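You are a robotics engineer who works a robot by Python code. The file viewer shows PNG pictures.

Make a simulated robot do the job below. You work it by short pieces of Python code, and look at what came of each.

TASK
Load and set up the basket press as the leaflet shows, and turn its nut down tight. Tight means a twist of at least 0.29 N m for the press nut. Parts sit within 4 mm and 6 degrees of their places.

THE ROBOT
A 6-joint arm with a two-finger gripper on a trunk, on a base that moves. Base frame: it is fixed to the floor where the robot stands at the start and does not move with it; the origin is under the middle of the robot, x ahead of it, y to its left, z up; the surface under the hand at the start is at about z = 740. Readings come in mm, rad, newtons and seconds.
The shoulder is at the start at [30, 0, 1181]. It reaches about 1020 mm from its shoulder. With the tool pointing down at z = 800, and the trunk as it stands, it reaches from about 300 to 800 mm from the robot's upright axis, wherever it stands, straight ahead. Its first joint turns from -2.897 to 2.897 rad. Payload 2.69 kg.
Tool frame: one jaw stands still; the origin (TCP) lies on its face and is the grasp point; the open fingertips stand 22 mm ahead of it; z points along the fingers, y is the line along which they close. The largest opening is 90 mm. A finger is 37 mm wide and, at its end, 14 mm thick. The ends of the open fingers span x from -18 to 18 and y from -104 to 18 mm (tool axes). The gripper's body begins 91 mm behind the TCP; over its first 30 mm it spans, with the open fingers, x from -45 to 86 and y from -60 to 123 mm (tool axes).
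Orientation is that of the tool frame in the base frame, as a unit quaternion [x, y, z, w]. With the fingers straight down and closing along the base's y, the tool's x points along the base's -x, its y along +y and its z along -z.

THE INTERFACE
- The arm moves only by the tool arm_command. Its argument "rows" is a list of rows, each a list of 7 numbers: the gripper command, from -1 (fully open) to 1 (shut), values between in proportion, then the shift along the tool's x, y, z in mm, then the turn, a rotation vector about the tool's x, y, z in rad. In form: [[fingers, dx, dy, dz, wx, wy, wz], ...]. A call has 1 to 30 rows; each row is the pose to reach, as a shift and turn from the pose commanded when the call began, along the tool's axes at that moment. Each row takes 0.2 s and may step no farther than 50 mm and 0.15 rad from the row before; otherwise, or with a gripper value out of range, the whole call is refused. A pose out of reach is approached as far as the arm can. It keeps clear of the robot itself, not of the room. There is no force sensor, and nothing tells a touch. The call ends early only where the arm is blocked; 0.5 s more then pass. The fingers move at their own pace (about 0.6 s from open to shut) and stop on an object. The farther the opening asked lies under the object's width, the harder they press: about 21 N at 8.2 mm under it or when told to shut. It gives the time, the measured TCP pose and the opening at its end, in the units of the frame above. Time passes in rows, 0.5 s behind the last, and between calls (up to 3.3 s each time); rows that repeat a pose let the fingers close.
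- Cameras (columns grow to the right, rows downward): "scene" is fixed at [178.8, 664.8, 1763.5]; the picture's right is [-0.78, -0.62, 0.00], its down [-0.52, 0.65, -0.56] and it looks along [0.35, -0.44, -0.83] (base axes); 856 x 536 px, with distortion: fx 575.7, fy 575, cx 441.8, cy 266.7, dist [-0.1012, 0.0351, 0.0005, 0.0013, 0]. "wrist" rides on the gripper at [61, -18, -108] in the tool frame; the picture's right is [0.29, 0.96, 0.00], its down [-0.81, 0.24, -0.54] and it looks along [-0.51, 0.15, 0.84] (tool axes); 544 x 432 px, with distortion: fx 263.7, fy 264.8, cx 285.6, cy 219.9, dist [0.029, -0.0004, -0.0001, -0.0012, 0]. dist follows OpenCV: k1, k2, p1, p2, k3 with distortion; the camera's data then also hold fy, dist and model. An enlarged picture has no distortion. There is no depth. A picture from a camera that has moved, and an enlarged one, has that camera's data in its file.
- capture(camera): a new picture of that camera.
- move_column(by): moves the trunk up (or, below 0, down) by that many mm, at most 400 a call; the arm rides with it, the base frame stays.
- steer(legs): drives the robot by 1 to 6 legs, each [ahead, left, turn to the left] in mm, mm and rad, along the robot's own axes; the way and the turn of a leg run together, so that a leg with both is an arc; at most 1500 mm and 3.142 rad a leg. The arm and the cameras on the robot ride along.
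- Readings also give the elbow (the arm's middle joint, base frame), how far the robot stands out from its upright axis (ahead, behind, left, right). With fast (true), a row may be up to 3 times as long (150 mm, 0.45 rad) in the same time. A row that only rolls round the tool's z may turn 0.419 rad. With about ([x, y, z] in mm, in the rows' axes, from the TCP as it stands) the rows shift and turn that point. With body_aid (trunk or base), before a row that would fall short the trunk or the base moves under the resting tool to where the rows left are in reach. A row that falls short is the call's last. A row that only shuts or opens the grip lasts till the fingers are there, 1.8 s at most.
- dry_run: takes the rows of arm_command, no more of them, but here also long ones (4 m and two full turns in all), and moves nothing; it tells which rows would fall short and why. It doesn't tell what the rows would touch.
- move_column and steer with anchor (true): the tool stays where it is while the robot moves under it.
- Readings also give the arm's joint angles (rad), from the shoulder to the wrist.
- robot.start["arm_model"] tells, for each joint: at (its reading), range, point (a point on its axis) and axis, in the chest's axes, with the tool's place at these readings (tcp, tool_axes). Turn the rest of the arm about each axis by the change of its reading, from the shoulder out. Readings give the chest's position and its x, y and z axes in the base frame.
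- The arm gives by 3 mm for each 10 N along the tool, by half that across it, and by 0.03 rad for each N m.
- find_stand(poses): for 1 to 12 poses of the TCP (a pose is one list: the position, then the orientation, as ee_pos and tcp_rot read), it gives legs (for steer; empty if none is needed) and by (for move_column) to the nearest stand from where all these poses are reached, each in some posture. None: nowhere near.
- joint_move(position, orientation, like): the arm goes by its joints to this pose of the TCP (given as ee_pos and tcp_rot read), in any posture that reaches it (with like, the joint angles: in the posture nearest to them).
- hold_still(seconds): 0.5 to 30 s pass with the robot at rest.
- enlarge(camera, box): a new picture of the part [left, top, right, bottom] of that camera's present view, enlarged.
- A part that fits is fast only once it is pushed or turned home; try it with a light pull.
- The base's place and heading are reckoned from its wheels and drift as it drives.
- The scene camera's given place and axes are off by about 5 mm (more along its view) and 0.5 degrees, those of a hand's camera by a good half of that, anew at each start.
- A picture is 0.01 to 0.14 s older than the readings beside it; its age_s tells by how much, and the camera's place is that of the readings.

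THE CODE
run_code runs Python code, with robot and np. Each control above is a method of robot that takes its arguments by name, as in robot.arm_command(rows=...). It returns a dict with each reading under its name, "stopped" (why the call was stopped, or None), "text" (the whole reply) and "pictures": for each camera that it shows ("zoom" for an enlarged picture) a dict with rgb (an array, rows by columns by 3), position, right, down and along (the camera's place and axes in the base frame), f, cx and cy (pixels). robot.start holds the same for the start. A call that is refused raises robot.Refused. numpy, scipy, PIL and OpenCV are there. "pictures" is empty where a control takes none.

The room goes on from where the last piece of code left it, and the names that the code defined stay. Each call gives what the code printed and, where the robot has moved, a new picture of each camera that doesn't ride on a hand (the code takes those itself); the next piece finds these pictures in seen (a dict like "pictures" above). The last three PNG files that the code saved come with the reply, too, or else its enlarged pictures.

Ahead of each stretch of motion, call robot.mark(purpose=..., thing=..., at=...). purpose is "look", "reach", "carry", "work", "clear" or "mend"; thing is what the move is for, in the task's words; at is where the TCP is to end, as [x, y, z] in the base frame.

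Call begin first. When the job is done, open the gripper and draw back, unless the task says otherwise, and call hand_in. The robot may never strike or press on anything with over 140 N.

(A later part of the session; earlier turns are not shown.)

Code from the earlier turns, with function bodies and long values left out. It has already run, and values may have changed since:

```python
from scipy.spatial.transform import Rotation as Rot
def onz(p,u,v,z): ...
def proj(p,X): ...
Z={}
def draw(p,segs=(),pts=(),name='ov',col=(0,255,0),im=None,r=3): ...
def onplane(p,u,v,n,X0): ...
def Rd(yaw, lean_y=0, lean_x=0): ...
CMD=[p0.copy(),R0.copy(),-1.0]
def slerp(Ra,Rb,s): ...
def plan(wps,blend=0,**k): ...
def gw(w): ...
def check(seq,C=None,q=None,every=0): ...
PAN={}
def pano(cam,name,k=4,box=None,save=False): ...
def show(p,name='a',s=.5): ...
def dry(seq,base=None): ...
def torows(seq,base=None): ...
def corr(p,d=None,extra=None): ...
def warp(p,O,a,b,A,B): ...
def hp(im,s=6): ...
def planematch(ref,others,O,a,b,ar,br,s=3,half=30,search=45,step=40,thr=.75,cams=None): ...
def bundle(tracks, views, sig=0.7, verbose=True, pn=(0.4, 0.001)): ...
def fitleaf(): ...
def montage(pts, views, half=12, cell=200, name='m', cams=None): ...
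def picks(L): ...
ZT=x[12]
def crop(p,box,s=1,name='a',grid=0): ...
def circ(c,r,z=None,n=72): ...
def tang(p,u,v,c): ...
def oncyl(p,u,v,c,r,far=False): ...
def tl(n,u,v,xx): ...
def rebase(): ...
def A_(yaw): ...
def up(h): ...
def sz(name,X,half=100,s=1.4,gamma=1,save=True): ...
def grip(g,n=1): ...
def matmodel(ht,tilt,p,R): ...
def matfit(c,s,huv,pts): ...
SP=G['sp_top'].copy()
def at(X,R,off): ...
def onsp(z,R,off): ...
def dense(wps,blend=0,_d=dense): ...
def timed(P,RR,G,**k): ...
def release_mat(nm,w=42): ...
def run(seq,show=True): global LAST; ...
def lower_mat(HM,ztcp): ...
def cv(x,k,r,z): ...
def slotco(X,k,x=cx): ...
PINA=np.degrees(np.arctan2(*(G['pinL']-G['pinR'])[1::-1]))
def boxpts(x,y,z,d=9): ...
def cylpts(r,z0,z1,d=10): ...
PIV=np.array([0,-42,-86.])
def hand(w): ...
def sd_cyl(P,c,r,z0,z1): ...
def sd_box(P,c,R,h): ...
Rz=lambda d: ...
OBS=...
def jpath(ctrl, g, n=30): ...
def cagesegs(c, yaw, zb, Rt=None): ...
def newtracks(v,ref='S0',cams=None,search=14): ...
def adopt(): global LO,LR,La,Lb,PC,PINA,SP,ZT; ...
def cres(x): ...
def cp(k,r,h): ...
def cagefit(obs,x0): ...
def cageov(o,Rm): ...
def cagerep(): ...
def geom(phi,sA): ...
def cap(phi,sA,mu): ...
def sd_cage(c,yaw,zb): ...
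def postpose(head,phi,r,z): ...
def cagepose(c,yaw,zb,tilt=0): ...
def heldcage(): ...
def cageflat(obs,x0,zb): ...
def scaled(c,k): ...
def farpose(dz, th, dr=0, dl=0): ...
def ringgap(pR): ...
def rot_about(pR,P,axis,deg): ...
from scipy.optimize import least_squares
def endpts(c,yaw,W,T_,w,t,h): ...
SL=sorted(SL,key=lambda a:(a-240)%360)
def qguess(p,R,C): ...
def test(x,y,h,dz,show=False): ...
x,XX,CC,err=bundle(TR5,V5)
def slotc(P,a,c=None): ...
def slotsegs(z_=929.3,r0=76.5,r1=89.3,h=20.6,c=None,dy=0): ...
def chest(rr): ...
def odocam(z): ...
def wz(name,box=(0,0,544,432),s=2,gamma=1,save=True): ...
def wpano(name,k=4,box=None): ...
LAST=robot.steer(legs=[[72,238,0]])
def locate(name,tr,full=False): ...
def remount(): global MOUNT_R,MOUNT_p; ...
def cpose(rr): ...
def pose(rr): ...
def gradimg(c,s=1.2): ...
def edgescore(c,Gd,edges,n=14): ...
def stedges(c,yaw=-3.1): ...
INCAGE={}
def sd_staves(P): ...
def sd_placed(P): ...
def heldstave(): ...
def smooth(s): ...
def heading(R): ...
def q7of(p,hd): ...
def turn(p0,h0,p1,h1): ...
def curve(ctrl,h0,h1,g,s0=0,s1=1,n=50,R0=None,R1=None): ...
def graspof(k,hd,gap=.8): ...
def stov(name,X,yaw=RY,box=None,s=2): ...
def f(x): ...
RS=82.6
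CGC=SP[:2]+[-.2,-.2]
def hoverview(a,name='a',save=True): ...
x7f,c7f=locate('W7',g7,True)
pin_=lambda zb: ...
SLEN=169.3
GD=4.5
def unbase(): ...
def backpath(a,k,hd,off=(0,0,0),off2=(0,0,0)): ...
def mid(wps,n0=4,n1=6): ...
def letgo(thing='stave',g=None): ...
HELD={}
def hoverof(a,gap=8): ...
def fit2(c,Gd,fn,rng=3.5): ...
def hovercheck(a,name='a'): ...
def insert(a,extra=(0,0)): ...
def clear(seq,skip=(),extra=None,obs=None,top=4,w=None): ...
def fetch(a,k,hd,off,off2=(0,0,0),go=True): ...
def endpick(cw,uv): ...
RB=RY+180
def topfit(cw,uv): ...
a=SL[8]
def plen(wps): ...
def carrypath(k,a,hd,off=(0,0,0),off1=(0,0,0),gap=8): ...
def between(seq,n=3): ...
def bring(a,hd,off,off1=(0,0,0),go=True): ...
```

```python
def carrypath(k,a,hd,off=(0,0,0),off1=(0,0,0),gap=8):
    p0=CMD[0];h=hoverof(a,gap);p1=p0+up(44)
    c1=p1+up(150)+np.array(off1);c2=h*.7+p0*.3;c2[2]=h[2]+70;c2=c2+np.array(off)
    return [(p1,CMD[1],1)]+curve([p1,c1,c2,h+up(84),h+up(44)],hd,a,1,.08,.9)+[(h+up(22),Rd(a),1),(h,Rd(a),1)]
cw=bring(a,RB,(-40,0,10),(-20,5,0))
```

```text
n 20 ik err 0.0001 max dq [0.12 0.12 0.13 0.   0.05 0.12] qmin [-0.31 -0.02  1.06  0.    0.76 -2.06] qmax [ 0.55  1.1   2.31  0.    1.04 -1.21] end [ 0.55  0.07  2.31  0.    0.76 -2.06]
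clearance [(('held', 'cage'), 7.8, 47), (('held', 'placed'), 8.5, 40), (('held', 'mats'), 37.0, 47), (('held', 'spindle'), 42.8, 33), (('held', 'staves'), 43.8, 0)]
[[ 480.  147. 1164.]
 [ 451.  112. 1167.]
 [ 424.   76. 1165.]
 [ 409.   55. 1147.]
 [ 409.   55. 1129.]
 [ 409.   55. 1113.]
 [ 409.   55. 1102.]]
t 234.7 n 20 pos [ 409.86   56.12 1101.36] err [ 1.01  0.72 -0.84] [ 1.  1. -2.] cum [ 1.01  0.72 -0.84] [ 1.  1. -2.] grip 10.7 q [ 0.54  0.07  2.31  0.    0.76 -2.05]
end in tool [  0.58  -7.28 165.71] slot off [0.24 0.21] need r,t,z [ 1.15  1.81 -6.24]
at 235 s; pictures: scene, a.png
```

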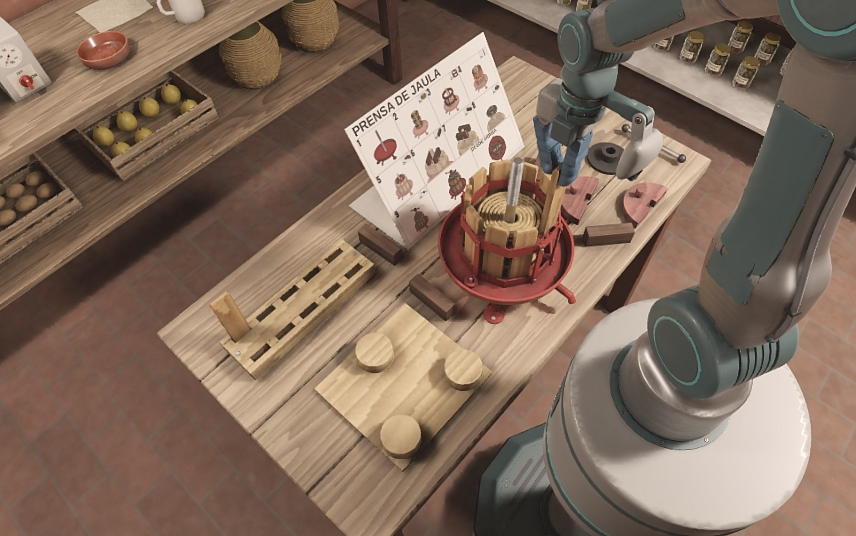

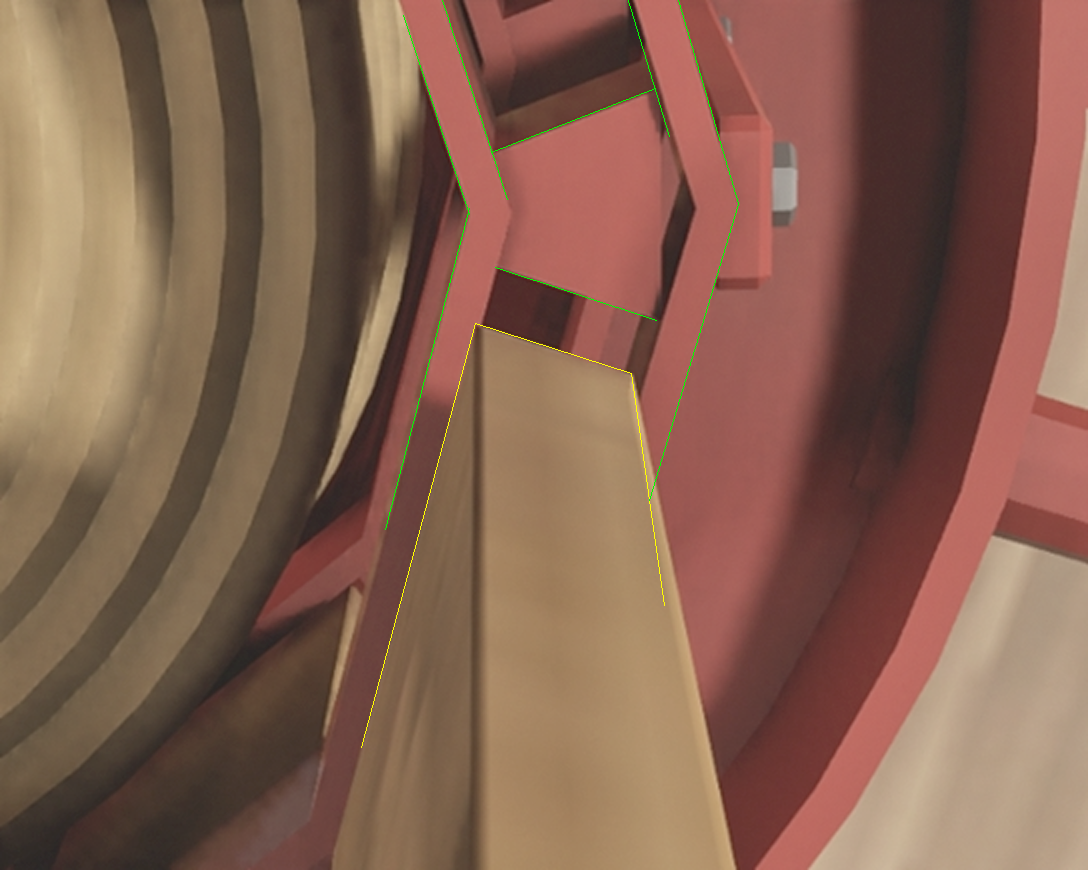

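```python
HELD['top'][0]=.7
rr=insert(a)
for off in[(-30,100,-50),(-10,60,-20),(-50,110,-60)]:fetch(a,'B5',RB,off,(-30,-5,0),go=False)
```

```text
t 237.3 n 12 pos [409.03  53.2  967.25] err [ 0.6  -0.91  0.74] [-0. -2. -2.] cum [ 0.6  -0.91  0.74] [-0. -2. -2.] grip 10.7 q [ 0.55  0.38  2.41  0.01  0.35 -2.06]
n 20 ik err 0.0001 max dq [0.13 0.13 0.22 0.01 0.09 0.13] qmin [-0.39  0.21  0.87 -0.    0.38 -2.05] qmax [ 0.54  1.21  2.44 -0.    1.08 -1.12] end [-0.39  1.21  0.87 -0.    1.06 -1.12]
clearance [(('fix', 'placed'), 10.3, 0), (('fix', 'staves'), 12.2, 24), (('jaw', 'placed'), 12.8, 0), (('jaw', 'staves'), 14.0, 24), (('jaw', 'spindle'), 19.3, 0)]
n 20 ik err 0.0001 max dq [0.12 0.13 0.21 0.01 0.08 0.12] qmin [-0.39  0.2   0.87 -0.    0.38 -2.05] qmax [ 0.54  1.21  2.41 -0.    1.08 -1.12] end [-0.39  1.21  0.87 -0.    1.06 -1.12]
clearance [(('fix', 'placed'), 10.3, 0), (('fix', 'staves'), 12.2, 24), (('jaw', 'placed'), 12.8, 0), (('jaw', 'staves'), 14.0, 24), (('jaw', 'spindle'), 19.0, 2)]
n 20 ik err 0.0001 max dq [0.13 0.13 0.22 0.01 0.09 0.13] qmin [-0.39  0.2   0.87 -0.    0.38 -2.05] qmax [ 0.54  1.21  2.46 -0.    1.09 -1.12] end [-0.39  1.21  0.87 -0.    1.06 -1.12]
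clearance [(('fix', 'placed'), 10.3, 0), (('fix', 'staves'), 12.2, 24), (('jaw', 'placed'), 12.8, 0), (('jaw', 'staves'), 14.0, 24), (('jaw', 'spindle'), 19.3, 0)]
at 237 s; pictures: scene, b.png
```

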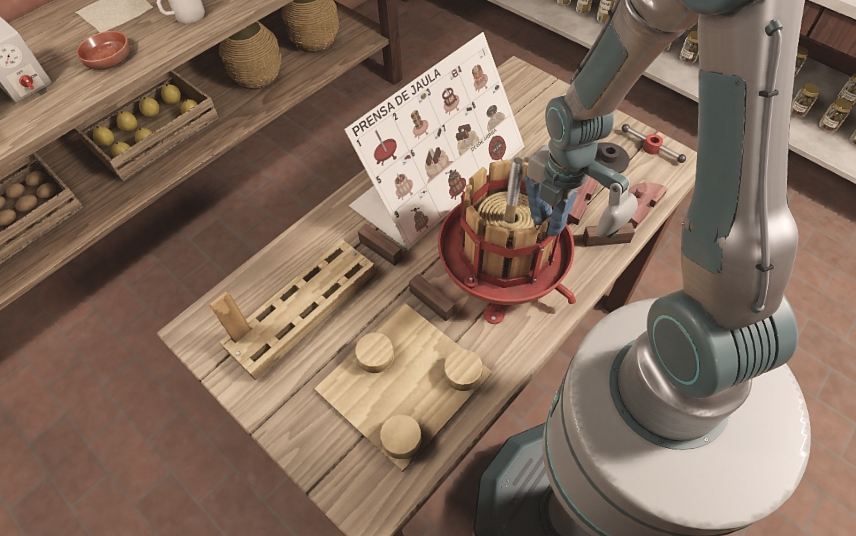

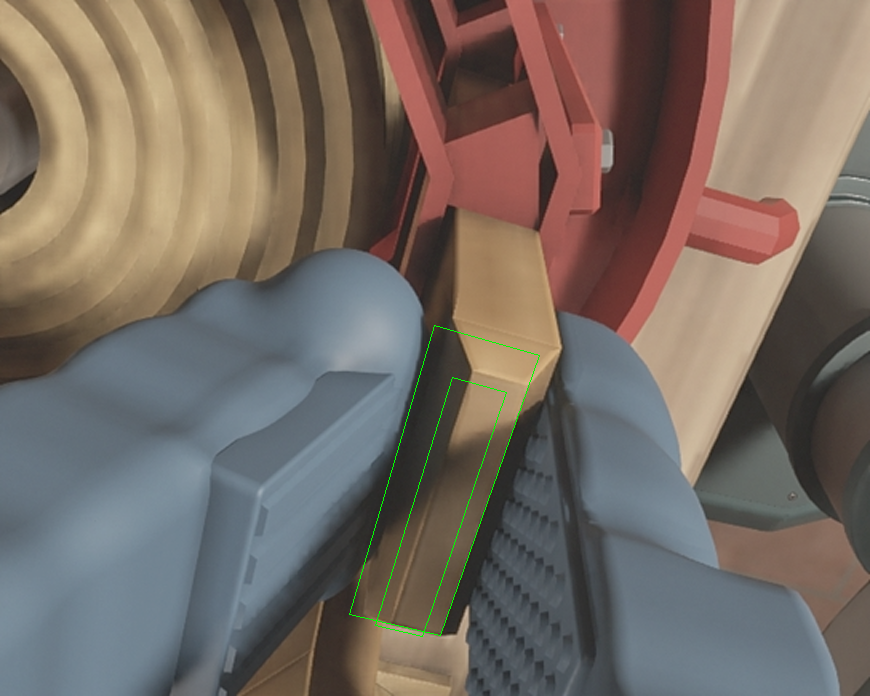

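```python
rr=fetch(a,'B5',RB,(-20,85,-40),(-30,-5,0))
a=SL[9];cw=bring(a,RB,(-110,10,10),(-20,5,0),go=False)
```

```text
n 20 ik err 0.0001 max dq [0.12 0.13 0.22 0.01 0.09 0.12] qmin [-0.39  0.21  0.87 -0.    0.38 -2.05] qmax [ 0.54  1.21  2.43 -0.    1.08 -1.12] end [-0.39  1.21  0.87 -0.    1.06 -1.12]
clearance [(('fix', 'placed'), 10.3, 0), (('fix', 'staves'), 12.2, 24), (('jaw', 'placed'), 12.8, 0), (('jaw', 'staves'), 14.0, 24), (('jaw', 'spindle'), 19.3, 0)]
t 238.1 n 1 pos [408.72  54.81 967.41] err [0.29 0.69 0.9 ] [ 4. -0. -1.] cum [0.29 0.69 0.9 ] [ 4. -0. -1.] grip 26.0 q [ 0.55  0.38  2.41  0.01  0.35 -2.06]
t 243.6 n 20 pos [790.92 517.91 904.27] err [1.8  0.88 0.37] [ 3. -0.  0.] cum [1.8  0.88 0.37] [ 3. -0.  0.] grip 10.6 q [-0.39  1.19  0.89  0.    1.05 -1.13]
stave top in tool [ 0.97 -4.85 -4.13]
n 22 ik err 0.0001 max dq [0.12 0.13 0.16 0.   0.05 0.15] qmin [-0.38  0.02  0.89  0.    0.79 -2.79] qmax [ 0.65  1.18  2.19  0.    1.12 -1.13] end [ 0.65  0.16  2.19  0.    0.79 -2.79]
clearance [(('held', 'cage'), 7.8, 53), (('held', 'placed'), 9.1, 46), (('held', 'spindle'), 24.3, 37), (('held', 'mats'), 37.1, 53), (('jaw', 'spindle'), 53.0, 53)]
[[ 461.  109. 1165.]
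 [ 442.   68. 1168.]
 [ 427.   26. 1164.]
 [ 422.    2. 1147.]
 [ 422.    2. 1129.]
 [ 422.    2. 1113.]
 [ 422.    2. 1102.]]
at 244 s; pictures: scene
```

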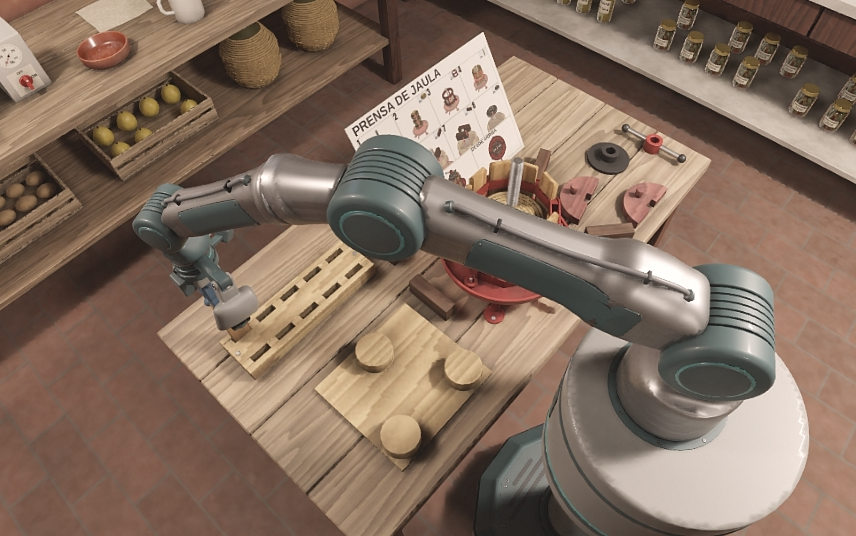

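```python
cw=bring(a,RB,(-120,10,10),(-20,5,0));wz('b')
```

```text
n 22 ik err 0.0001 max dq [0.12 0.13 0.17 0.   0.05 0.16] qmin [-0.38  0.02  0.89  0.    0.79 -2.79] qmax [ 0.65  1.18  2.19  0.    1.12 -1.13] end [ 0.65  0.16  2.19  0.    0.79 -2.79]
clearance [(('held', 'cage'), 7.8, 53), (('held', 'placed'), 9.1, 46), (('held', 'spindle'), 26.4, 38), (('held', 'mats'), 37.1, 53), (('jaw', 'spindle'), 53.0, 53)]
[[ 459.  110. 1165.]
 [ 440.   69. 1168.]
 [ 426.   26. 1164.]
 [ 422.    2. 1147.]
 [ 422.    2. 1129.]
 [ 422.    2. 1113.]
 [ 422.    2. 1102.]]
t 249.1 n 22 pos [ 421.81    2.66 1100.84] err [-0.38  1.08 -1.36] [ 2. -2.  0.] cum [-0.38  1.08 -1.36] [ 2. -2.  0.] grip 10.6 q [ 0.64  0.15  2.2   0.    0.79 -2.78]
end in tool [  1.5   -6.76 164.99] slot off [-0.13 -0.61] need r,t,z [ 0.27  0.3  -6.47]
at 249 s; pictures: scene, a.png, b.png
```

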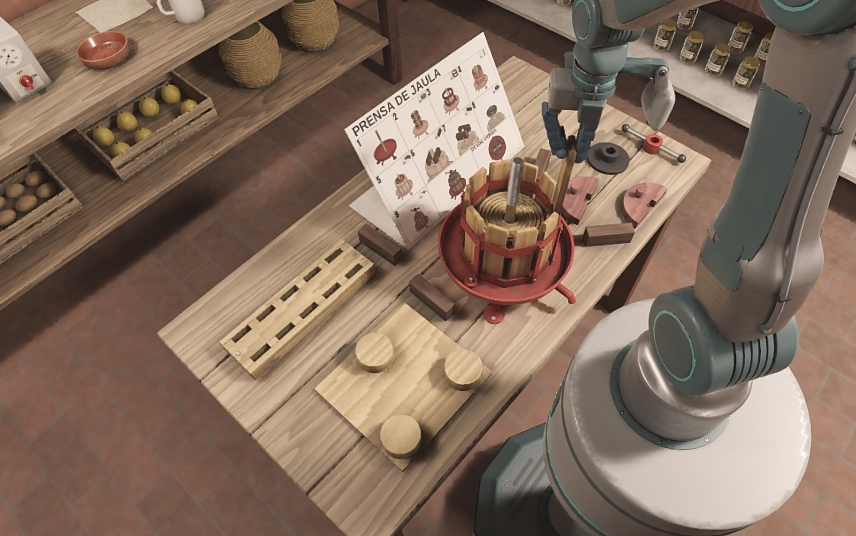

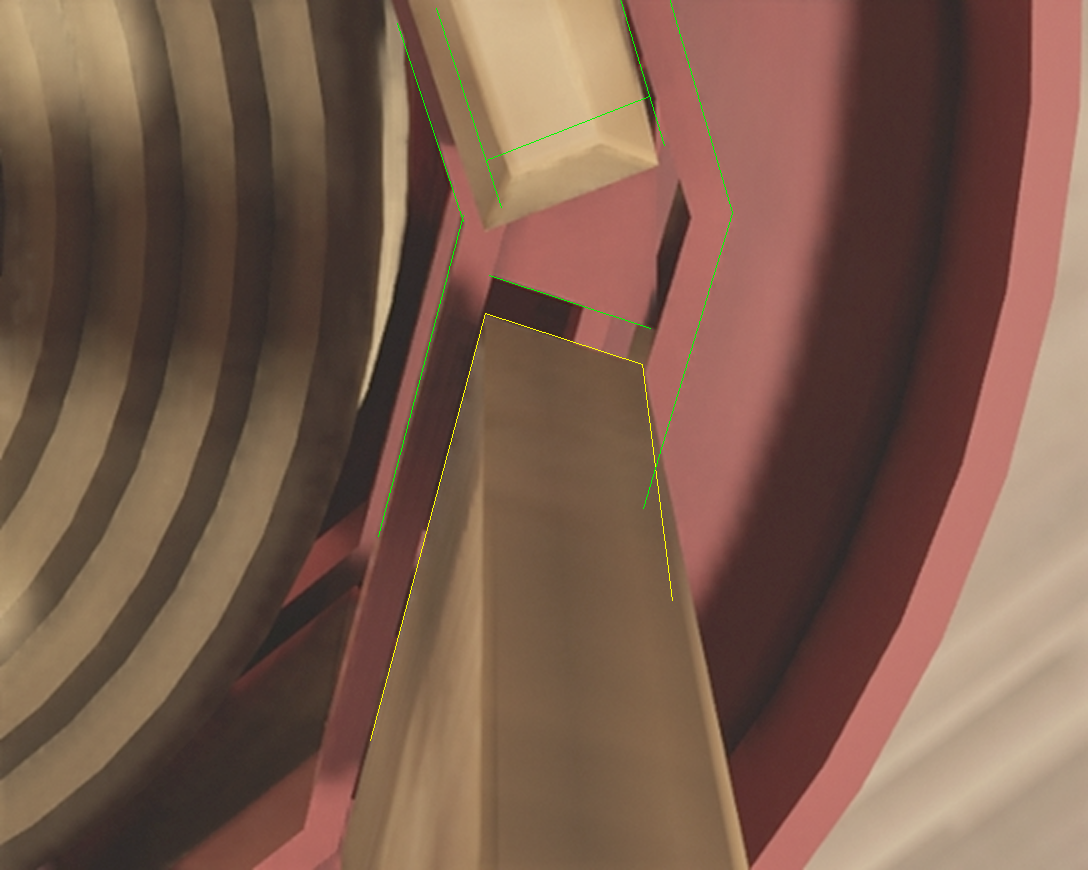

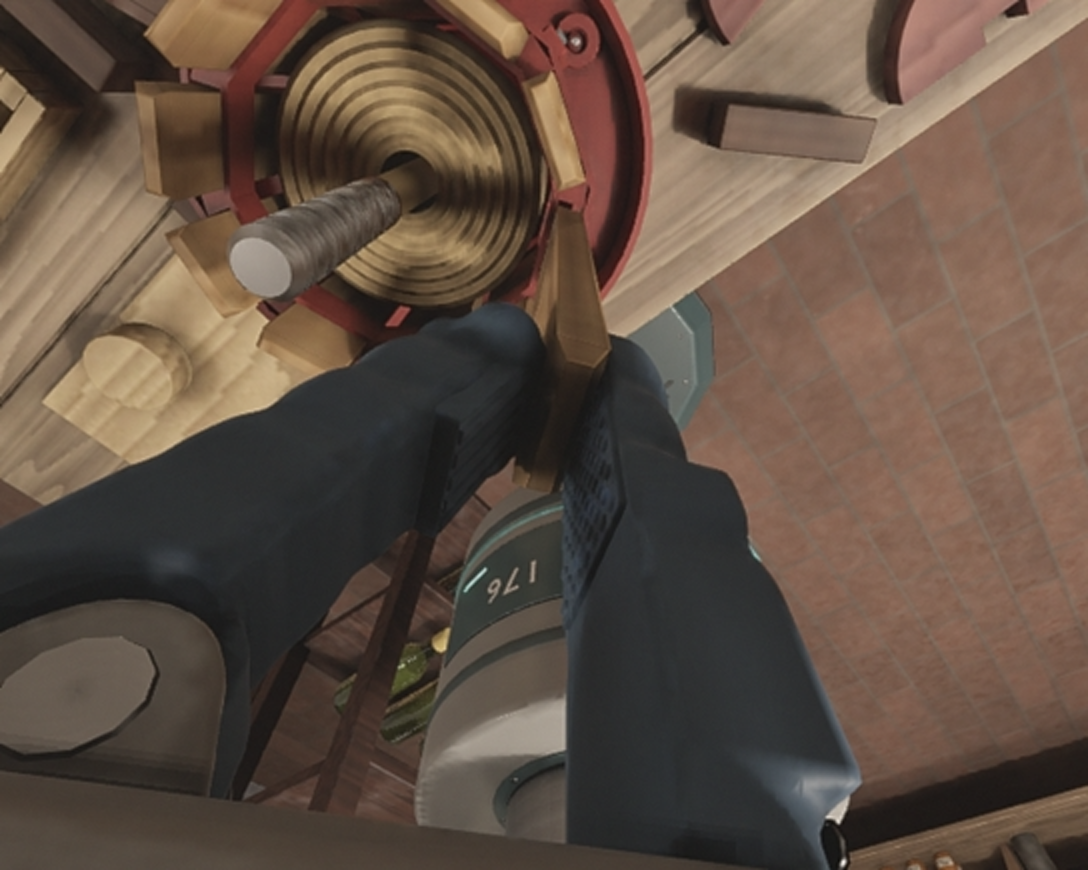

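```python
HELD['top'][0]=1.3
rr=insert(a)
cs=sz('a',np.r_[SP[:2],900],110,1.4,gamma=.8)
draw(cs,[endpts(np.r_[CGC,801.5+SLEN]+A_(b)*RS,b,40,11.9,34,5.9,5)[i] for b in INCAGE for i in([0,1,2,3,0],)],name='a')
```

```text
t 252.4 n 12 pos [423.21   2.95 965.75] err [ 0.87  1.08 -0.03] [-1. -2. -1.] cum [ 0.87  1.08 -0.03] [-1. -2. -1.] grip 10.6 q [ 0.64  0.44  2.29  0.    0.41 -2.78]
at 252 s; pictures: scene, b.png, a.png
```

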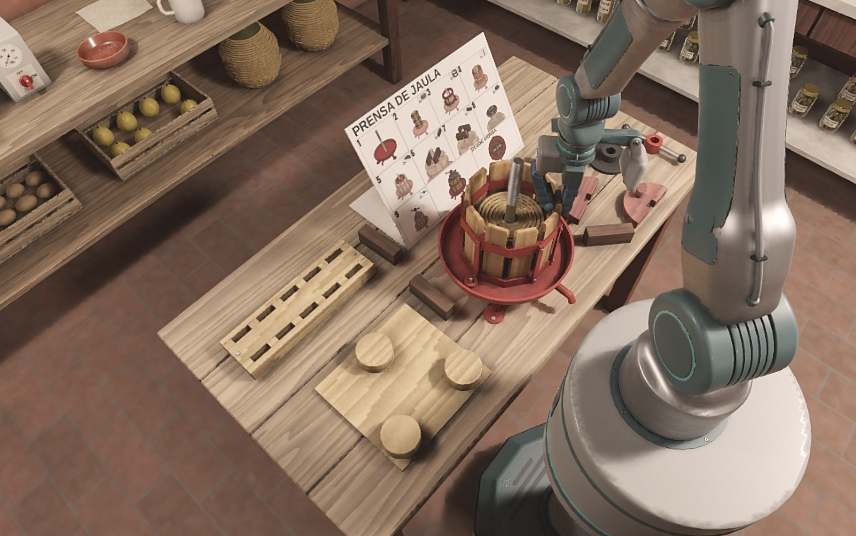

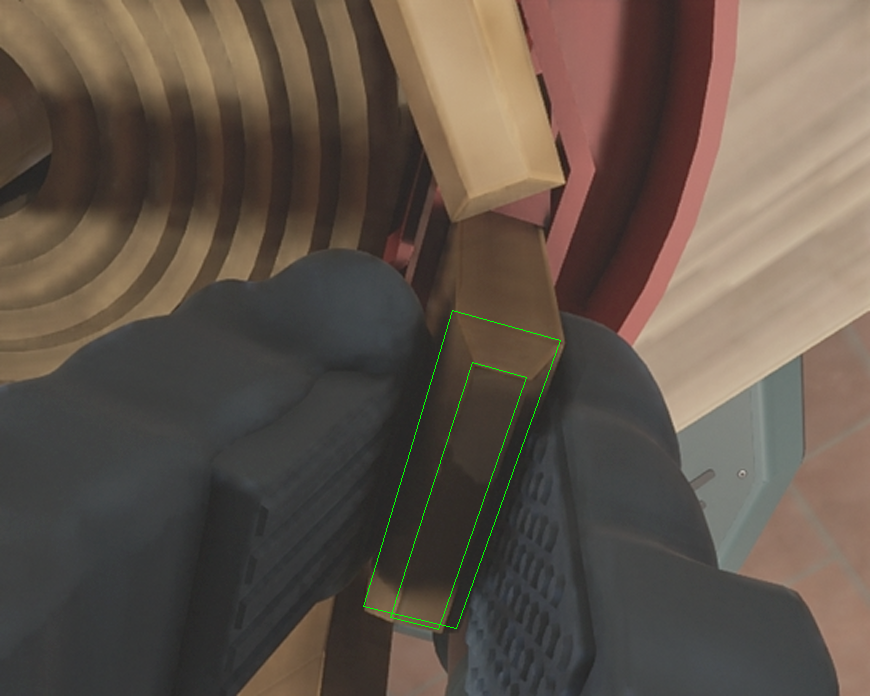

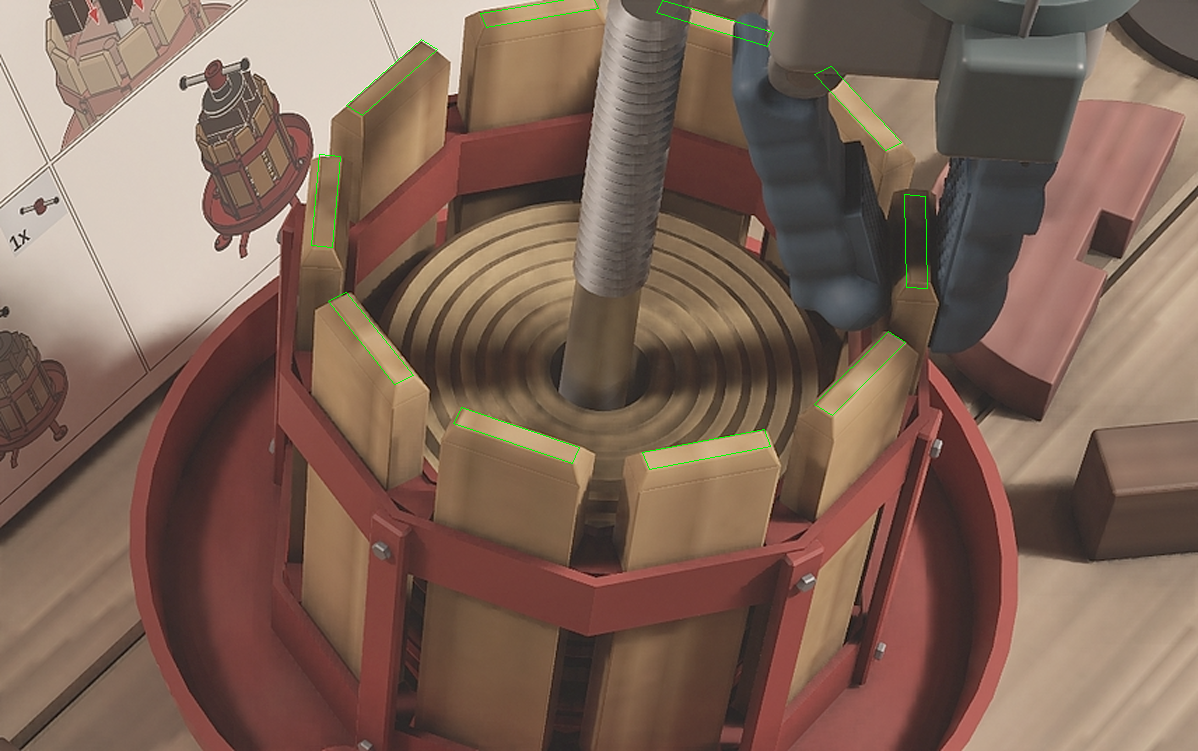

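```python
p,R=pose(LAST)
cs=sz('a',p+up(90),130,1.5,gamma=.7)
def boxedges(x,y,z):
    P=np.array([[a,b,c] for a in x for b in y for c in z],float);return [P[[i,j]] for i in range(8) for j in range(i) if bin(i^j).count('1')==1]
E=boxedges((-28,28),(-62,35),(-125,-91))+boxedges((42,90),(-42,4),(-145,-94))+boxedges((-45,45),(50,123),(-175,-91))+[circ(np.array([0,0,-112.]),47)]
draw(cs,[e@R.T+p for e in E],name='b')
```

```text
at 252 s; pictures: a.png, b.png
```

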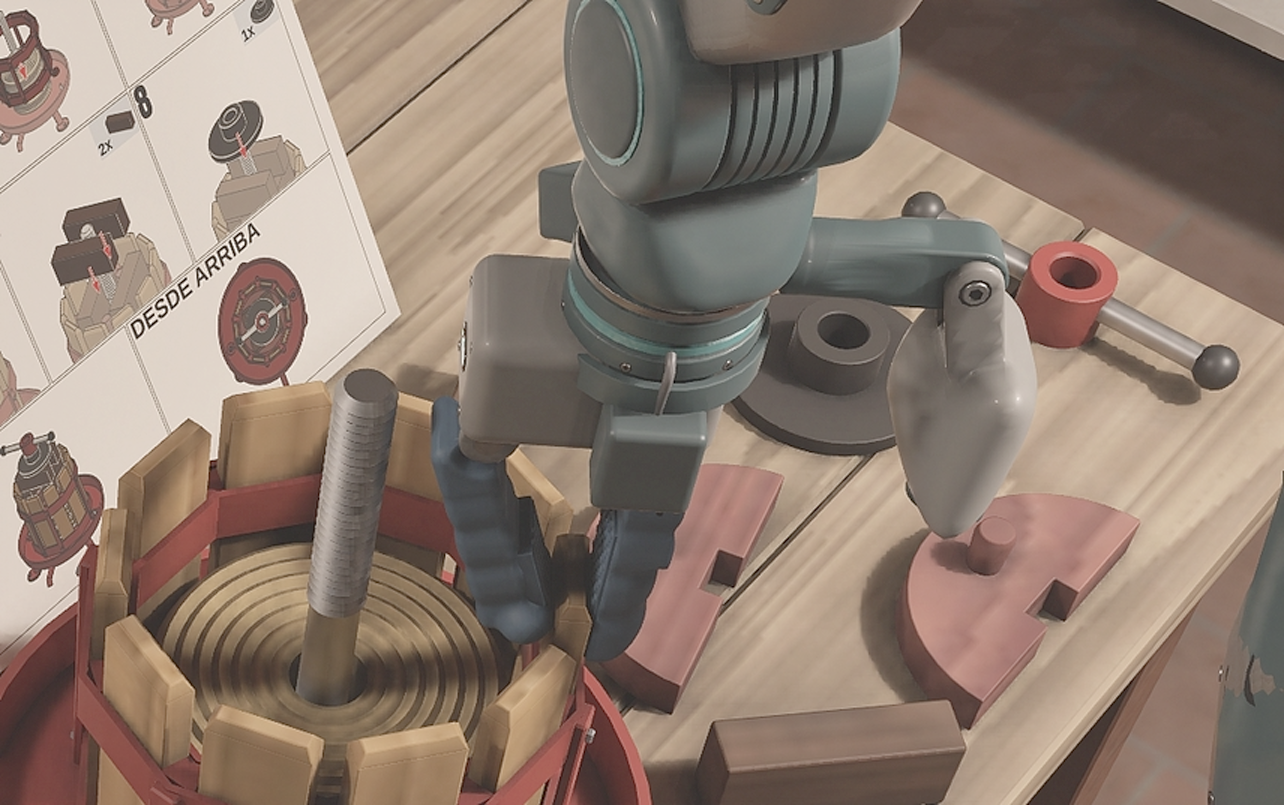

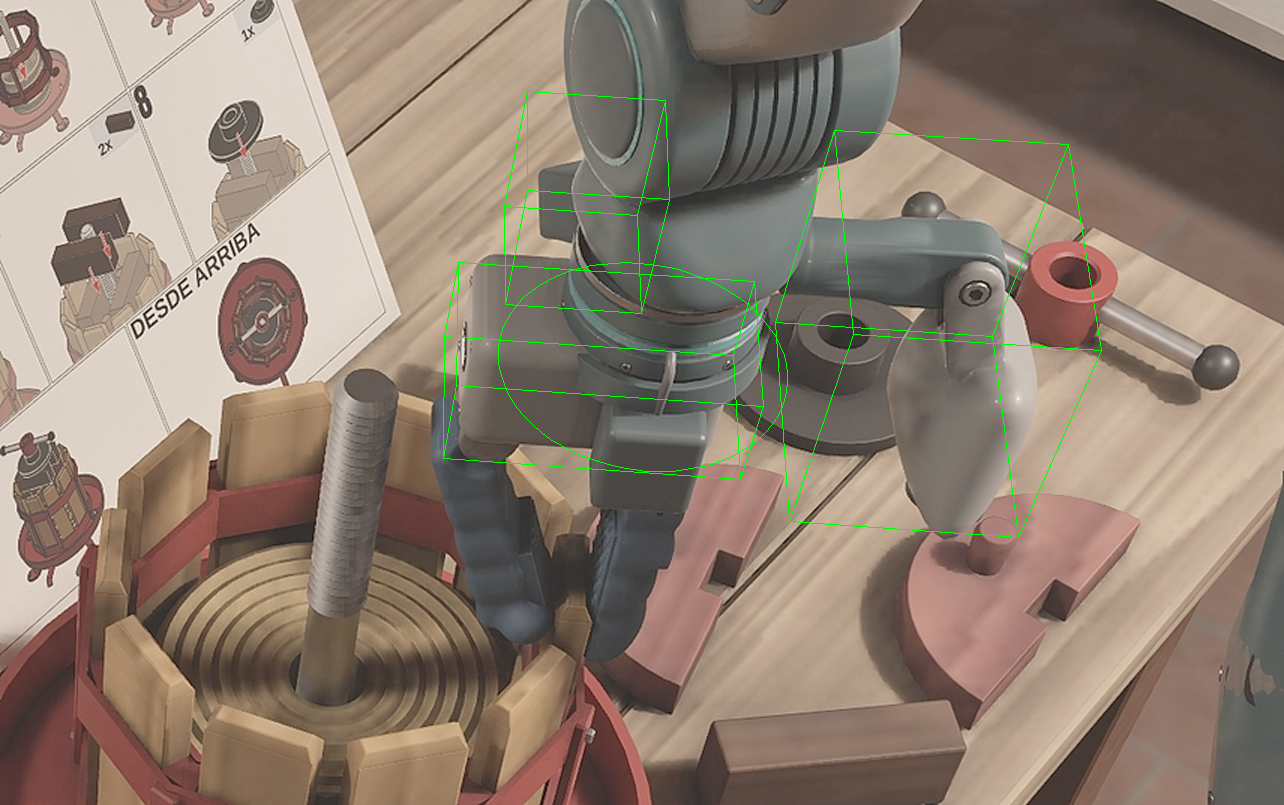

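```python
ch=sz('a',p+up(50)-R[:,1]*15,75,1.5,gamma=.55);Z['handside']=(ch,p,R)
c0=CC['S0'];u,v=proj(c0,(415,-230,760))[0];q=crop(c0,(u-330,v-200,u+330,v+200),2,'b');Z['bS']=q
q=crop(corr(PAN['W7']),(1100,170,1680,750),2,'c');Z['bW']=q
```

```text
at 252 s; pictures: a.png, b.png, c.png
```

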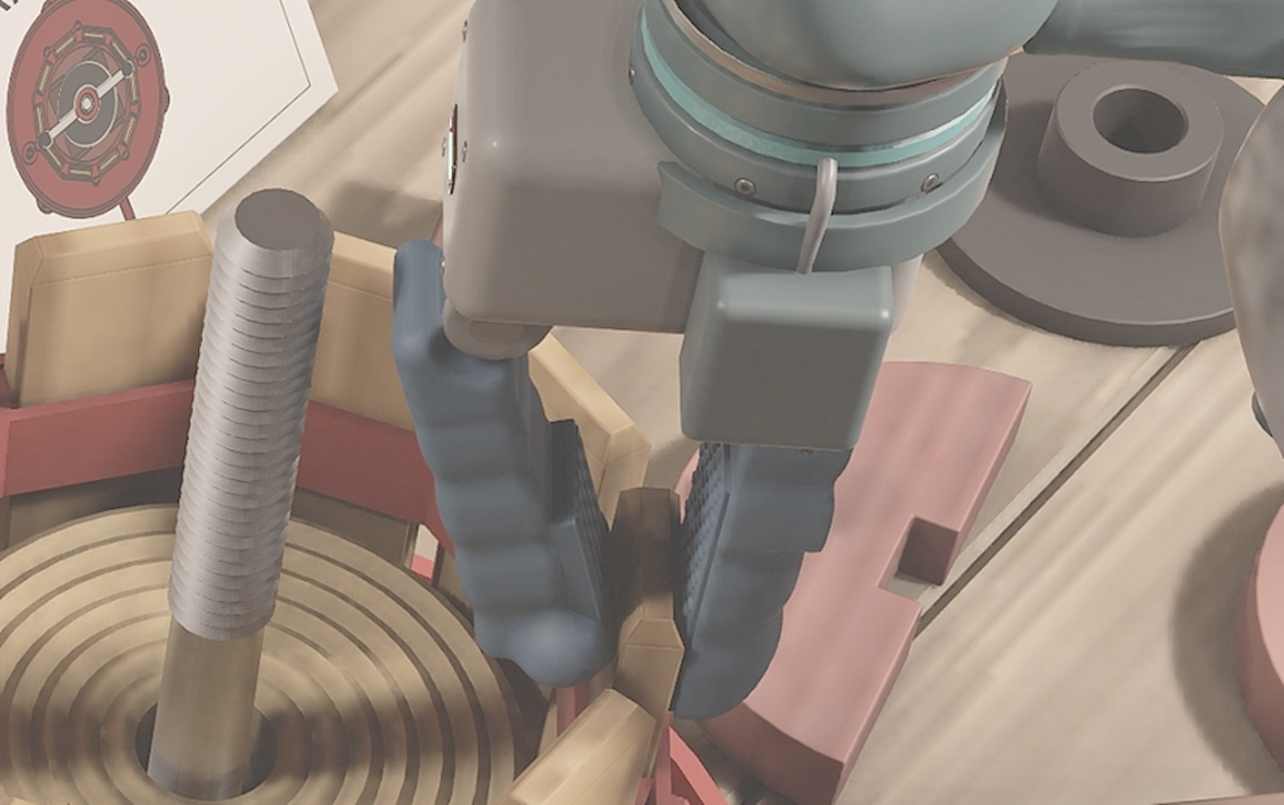

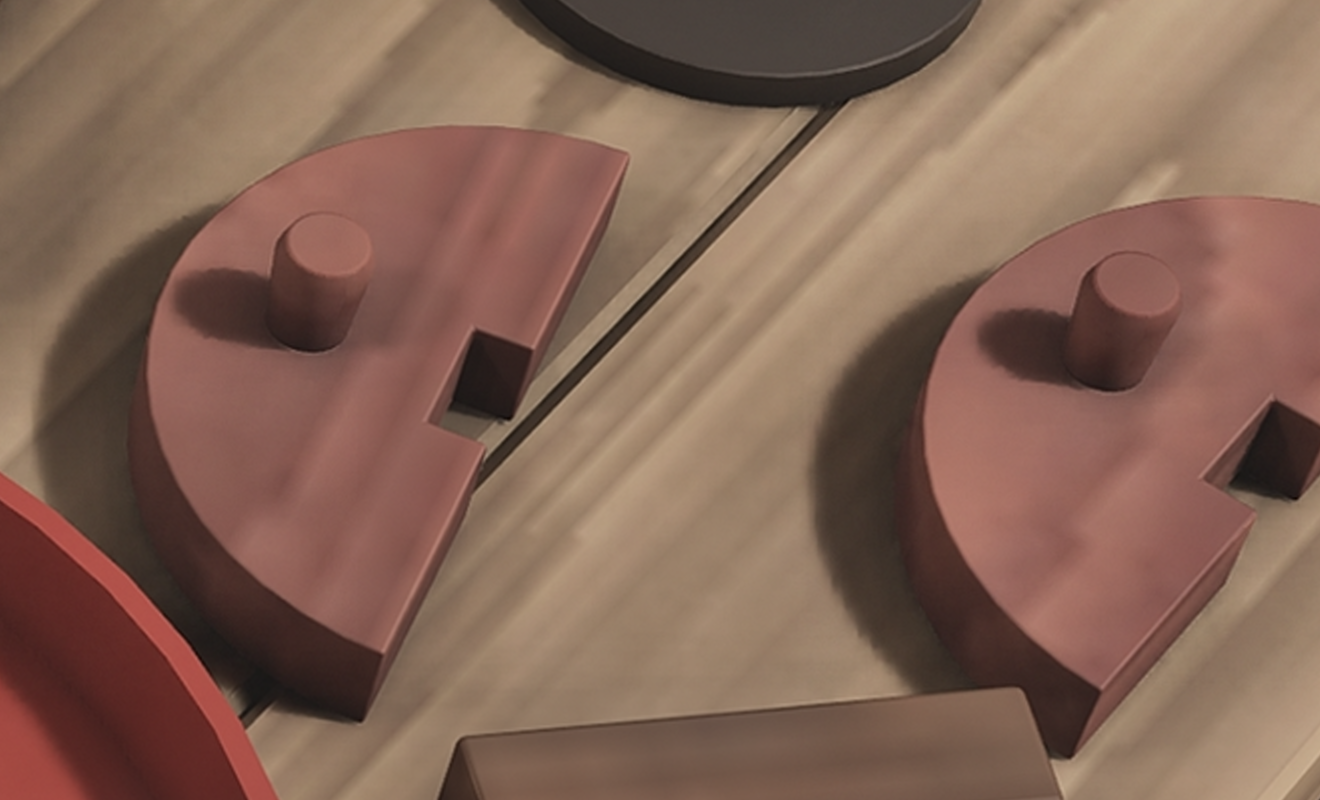

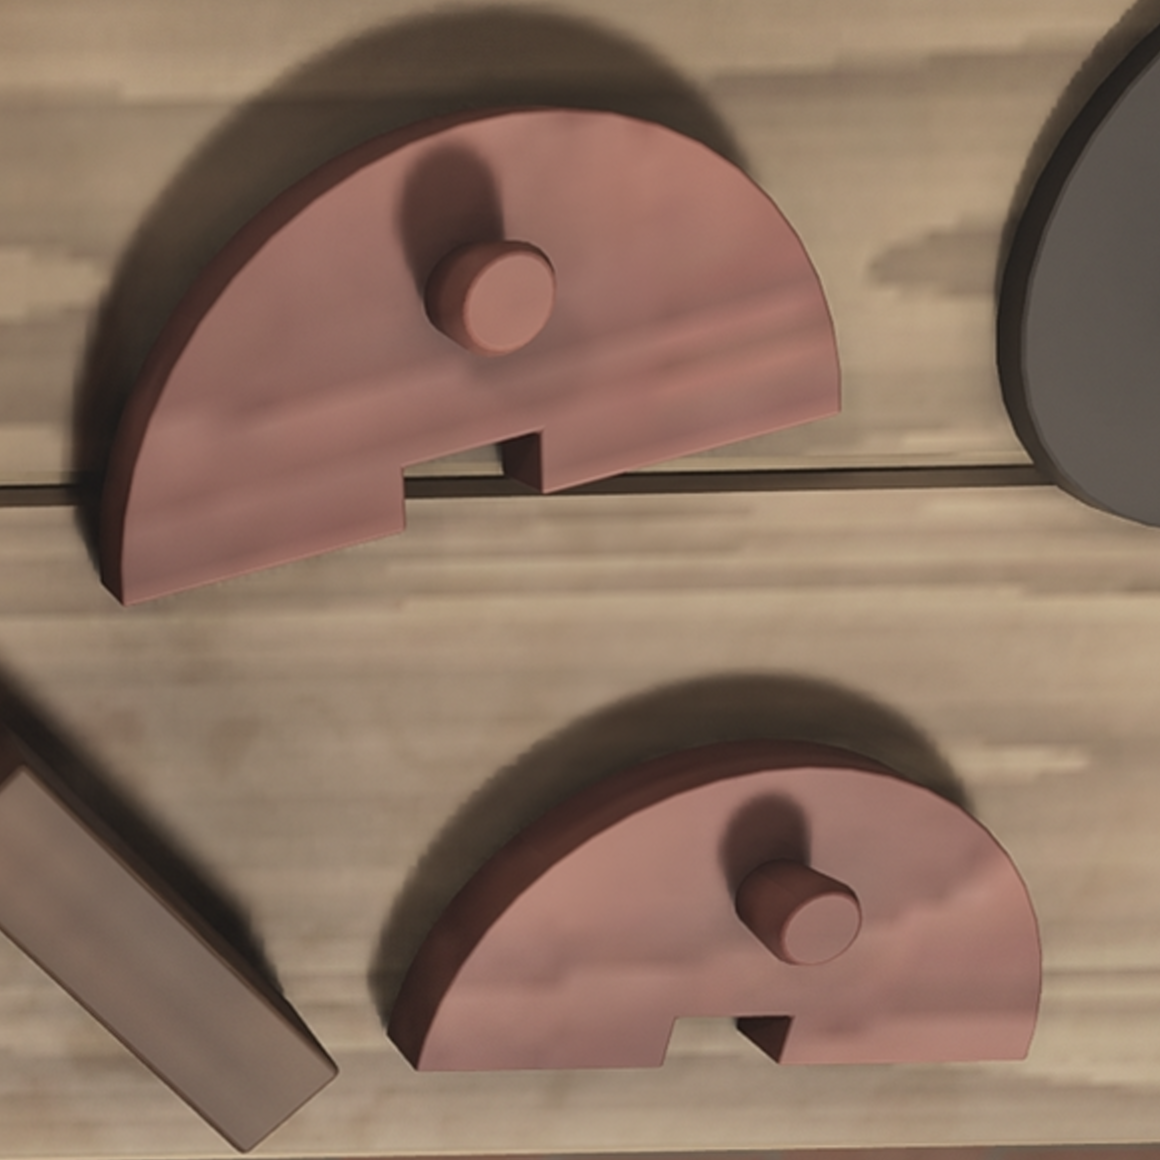

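```python
bS=Z['bS'];bW=crop(c7f,(1100,170,1680,750),2,None)
# board frame: origin on the seam's middle, u towards the knob, v along the seam (to the left of u)
def bp(x,i,u,v,h):
    o=x[7+3*i:10+3*i];return np.array([o[0],o[1],ZT+h])+A_(o[2])*u+A_(o[2]+90)*v
def bres(x):
    L,Tb,nd,nw,ku,kh,uc=x[:7];Rr=np.hypot(L,uc);r=[]
    O=[(0,bS,(0,-L,Tb),(628,152)),(0,bS,(0,L,Tb),(384,654)),(0,bS,(0,L,0),(362,722)),(0,bS,(0,-nw,Tb),(531,349)),(0,bS,(nd,-nw,Tb),(476,328)),(0,bS,(nd,nw,Tb),(428,422)),(0,bS,(0,nw,Tb),(486,446)),(0,bS,(0,-nw,0),(511,420)),(0,bS,(ku,0,kh),(325,243)),
       (0,bW,(0,-L,Tb),(840,410)),(0,bW,(0,L,Tb),(124,604)),(0,bW,(0,L,0),(101,580)),(0,bW,(0,-nw,Tb),(543,492)),(0,bW,(nd,-nw,Tb),(542,431)),(0,bW,(nd,nw,Tb),(403,467)),(0,bW,(0,nw,Tb),(405,529)),(0,bW,(ku,0,kh),(508,300)),
       (1,bS,(0,L,Tb),(1102,689)),(1,bS,(0,L,0),(1073,757)),(1,bS,(nd,-nw,Tb),(1275,397)),(1,bS,(nd,nw,Tb),(1200,478)),(1,bS,(0,nw,Tb),(1255,513)),(1,bS,(ku,0,kh),(1133,283)),
       (1,bW,(0,-L,Tb),(1026,1057)),(1,bW,(0,L,Tb),(420,1070)),(1,bW,(0,-nw,Tb),(781,1062)),(1,bW,(nd,-nw,Tb),(793,1015)),(1,bW,(nd,nw,Tb),(675,1017)),(1,bW,(0,nw,Tb),(663,1064)),(1,bW,(ku,0,kh),(822,928))]
    for i,c,P,uv in O:r+=list(proj(c,bp(x,i,*P))[0]-uv)
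    for c,uvs in((bS,[(470,126),(330,147),(240,192),(175,265),(147,365),(205,525),(290,605)]),(bW,[(200,318),(330,186),(450,126),(570,110),(690,140),(780,217),(830,320)])):
        for uv in uvs:r.append(5*(np.linalg.norm(onz(c,*uv,ZT+Tb)-bp(x,0,uc,0,Tb))-Rr))
    return np.array(r)
o=least_squares(bres,[68,19,12,13,40,43,0,440,-215,15,330,-255,0],loss='soft_l1');BX=o.x;print(BX,np.abs(o.fun).max(),np.sqrt(np.mean(o.fun**2)))
K=[bp(BX,i,BX[4],0,BX[5]) for i in(0,1)];print(K)
print('knob r',[tang(bS,*uv,K[0]) for uv in[(272,280),(268,320),(372,262),(352,325)]],[tang(bS,*uv,K[1]) for uv in[(1080,295),(1068,355),(1180,308),(1147,368)]])
ch,p,R=Z['handside']
tl_=lambda uv,x:(R.T@(onplane(ch,*uv,R[:,0],p+R[:,0]*x)-p)).round(1)
print('box',[tl_(uv,-45) for uv in[(712,305),(890,312),(685,438),(855,448)]])
print('jaw',[tl_(uv,-15) for uv in[(394,350),(410,425),(436,480),(442,540),(474,590),(480,640),(510,660),(550,685),(590,678),(612,645)]])
print('fix',[tl_(uv,-15) for uv in[(675,715),(720,710),(760,688),(782,620),(804,556),(822,550),(835,490),(852,452)]])
print('palm',[tl_(uv,-25) for uv in[(445,300),(470,320),(685,333),(490,150),(920,260)]])
```

```text
[  69.52   21.25   11.52   13.44   41.02   43.39   -1.06  438.   -212.29   10.81  312.76 -287.52   -2.97] 3.1750677656000335 1.285019047282347
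[array([ 478.3 , -204.6 ,  782.88]), array([ 353.73, -289.64,  782.88])]
knob r [(8.0, 770.0), (6.7, 758.9), (9.1, 781.3), (8.8, 763.2)] [(8.2, 775.3), (6.0, 759.2), (9.5, 780.8), (8.3, 763.0)]
box [array([ -45. ,  -14.8, -125.9]), array([ -45. ,   15.6, -127.2]), array([-45. , -13.7, -91.7]), array([-45. ,  16.4, -92.1])]
jaw [array([-15. , -64.2, -77.2]), array([-15. , -58.7, -57.2]), array([-15. , -51.9, -42.3]), array([-15. , -48.6, -25.3]), array([-15. , -40.5, -11.2]), array([-15. , -37.3,   3.7]), array([-15. , -30.6,   9.1]), array([-15. , -21.7,  15.9]), array([-15. , -14.2,  12.9]), array([-15. , -11.5,   2.3])]
fix [array([-15. ,   4.2,  22.4]), array([-15. ,  12.7,  19.9]), array([-15. ,  19.2,  12.2]), array([-15. ,  19.7,  -8.8]), array([-15. ,  20.3, -28. ]), array([-15. ,  23.4, -30.1]), array([-15. ,  22.5, -47.3]), array([-15. ,  23.6, -58.2])]
palm [array([ -25. ,  -58. , -101.7]), array([-25. , -52.9, -97. ]), array([-25. , -14.3, -97.5]), array([ -25. ,  -55.2, -139.7]), array([ -25. ,   23.1, -119.9])]
at 252 s; pictures: none, as the robot has not moved
```

```python
def prism(prof,xh=18.5,rc=4,d=3):
    # prof: list of (z,y_inner,y_outer); outer long corners rounded by rc
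    P=[];zs=np.arange(prof[0][0],prof[-1][0]+.1,d);zs=np.r_[zs,prof[-1][0]];A=np.array(prof,float)
    for z in zs:
        yi,yo=np.interp(z,A[:,0],A[:,1]),np.interp(z,A[:,0],A[:,2]);s=np.sign(yo-yi);r=min(rc,abs(yo-yi)/2)
        for x in np.linspace(-xh,xh,7):P.append((x,yi,z))
        for x in np.linspace(-xh+r,xh-r,6):P.append((x,yo,z))
        for sx in(-1,1):
            for y in np.linspace(yi,yo-s*r,5)[1:]:P.append((sx*xh,y,z))
            P.append((sx*(xh-.3*r),yo-s*.3*r,z))
    return np.array(P)
FIX=prism([(-95,0,24),(-30,0,22),(-28,0,18),(10,0,18),(19,0,13),(22,0,5)])
JAW=prism([(-80,-36,-66),(-57,-36,-61),(-42,-32,-55),(-35,-27,-53),(-25,-23,-50.5),(-11,-18,-43),(4,-12,-39),(10,-10.6,-33),(16,-13,-27),(20,-18,-23)])
BODY={'palm':np.vstack([boxpts((-26,26),(-61,25),(-142,-96),6),boxpts((-22,22),(-60,-26),(-97,-68),6)]),'box':boxpts((-45,-25),(-16,17),(-128,-91),5),'flange':np.vstack([cylpts(38,-150,-122),cylpts(47,-290,-150)]),'lamp':boxpts((-45,45),(68,123),(-175,-91)),'cam':boxpts((42,90),(-42,4),(-145,-94))}
def hand(w):
    th=(w-10.6)/100;jaw=(JAW-PIV)@Rot.from_euler('x',th).as_matrix().T+PIV
    return {'fix':FIX,'jaw':jaw,**BODY}
print(PIV,hand(90)['jaw'][:,1].min(),hand(90)['jaw'][hand(90)['jaw'][:,2]>0][:,1].max())
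OBS['spindle']=lambda P:np.minimum(sd_cyl(P,SP,11,962,1056),sd_cyl(P,SP,10,800,1058.6))
OBS.pop('staves');
ZM=900.5;TB=21.2;KU=42.;KH=43.4;SPO=PINA+90
def knobgrasp(kt,out,phi,th,lx,s,dz):
    # kt: knob top centre; contact dz under it; knob axis at tool x=s
    R=Rd(out-90+phi,th,lx);c=np.array(kt)-up(dz)
    return c-R@np.array([s,-(9.4-.085*dz),10]),R
kt=np.r_[SP[:2],ZM+KH]+A_(SPO-180)*(KU+.8)
pR=knobgrasp(kt,SPO-180,20,-8,4,0,7);print(pR[1][:,2])
res=[]
for phi in(10,17,24,31):
  for th in(5,8,11,14):
    for s in(-2,2,6):
        p_,R_=knobgrasp(kt,SPO-180,phi,-th,4,s,7);H=hand(25);m={}
        for k in('fix','jaw','palm','box','flange'):
            Pw=H[k]@R_.T+p_
            m[k]=min(min(OBS[o](Pw+up(h)).min() for o in('spindle','placed')) for h in(0,25,50))
        low=(FIX@R_.T+p_)[:,2].min()-ZM-TB
        res.append((min(m.values()),phi,th,s,low,m))
for r_ in sorted(res,key=lambda t:-t[0])[:10]:print(np.round(r_[:5],1),{k:round(v,1) for k,v in r_[5].items()})
```

```text
[  0. -42. -86.] -104.27630680720911 -86.8035084148076
[-0.15  0.03 -0.99]
[ 5.  17.  11.   6.   0.3] {'fix': np.float64(5.7), 'jaw': np.float64(5.8), 'palm': np.float64(17.5), 'box': np.float64(5.0), 'flange': np.float64(25.7)}
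[ 4.9 24.   5.   2.   1. ] {'fix': np.float64(4.9), 'jaw': np.float64(7.2), 'palm': np.float64(9.6), 'box': np.float64(6.3), 'flange': np.float64(18.2)}
[ 4.6 17.  14.   6.  -0.2] {'fix': np.float64(4.6), 'jaw': np.float64(5.8), 'palm': np.float64(21.9), 'box': np.float64(9.2), 'flange': np.float64(31.3)}
[ 4.  17.   8.   2.   0.3] {'fix': np.float64(5.2), 'jaw': np.float64(7.6), 'palm': np.float64(17.2), 'box': np.float64(4.0), 'flange': np.float64(22.6)}
[ 3.8 10.  14.   6.  -0.2] {'fix': np.float64(4.7), 'jaw': np.float64(3.8), 'palm': np.float64(23.4), 'box': np.float64(7.6), 'flange': np.float64(30.7)}
[ 3.5 17.  11.   2.  -0.5] {'fix': np.float64(3.5), 'jaw': np.float64(5.8), 'palm': np.float64(21.5), 'box': np.float64(7.8), 'flange': np.float64(28.1)}
[ 3.2 24.   5.   6.   1.3] {'fix': np.float64(8.2), 'jaw': np.float64(3.2), 'palm': np.float64(5.6), 'box': np.float64(6.3), 'flange': np.float64(16.4)}
[ 3.2 17.   5.  -2.   0.6] {'fix': np.float64(3.4), 'jaw': np.float64(5.7), 'palm': np.float64(15.4), 'box': np.float64(3.2), 'flange': np.float64(19.7)}
[ 3.  24.   8.   2.   0.3] {'fix': np.float64(3.0), 'jaw': np.float64(6.9), 'palm': np.float64(15.4), 'box': np.float64(7.5), 'flange': np.float64(23.5)}
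[ 3.  24.   8.   6.   0.8] {'fix': np.float64(6.6), 'jaw': np.float64(3.0), 'palm': np.float64(11.4), 'box': np.float64(6.5), 'flange': np.float64(21.1)}
at 252 s; pictures: none, as the robot has not moved
```

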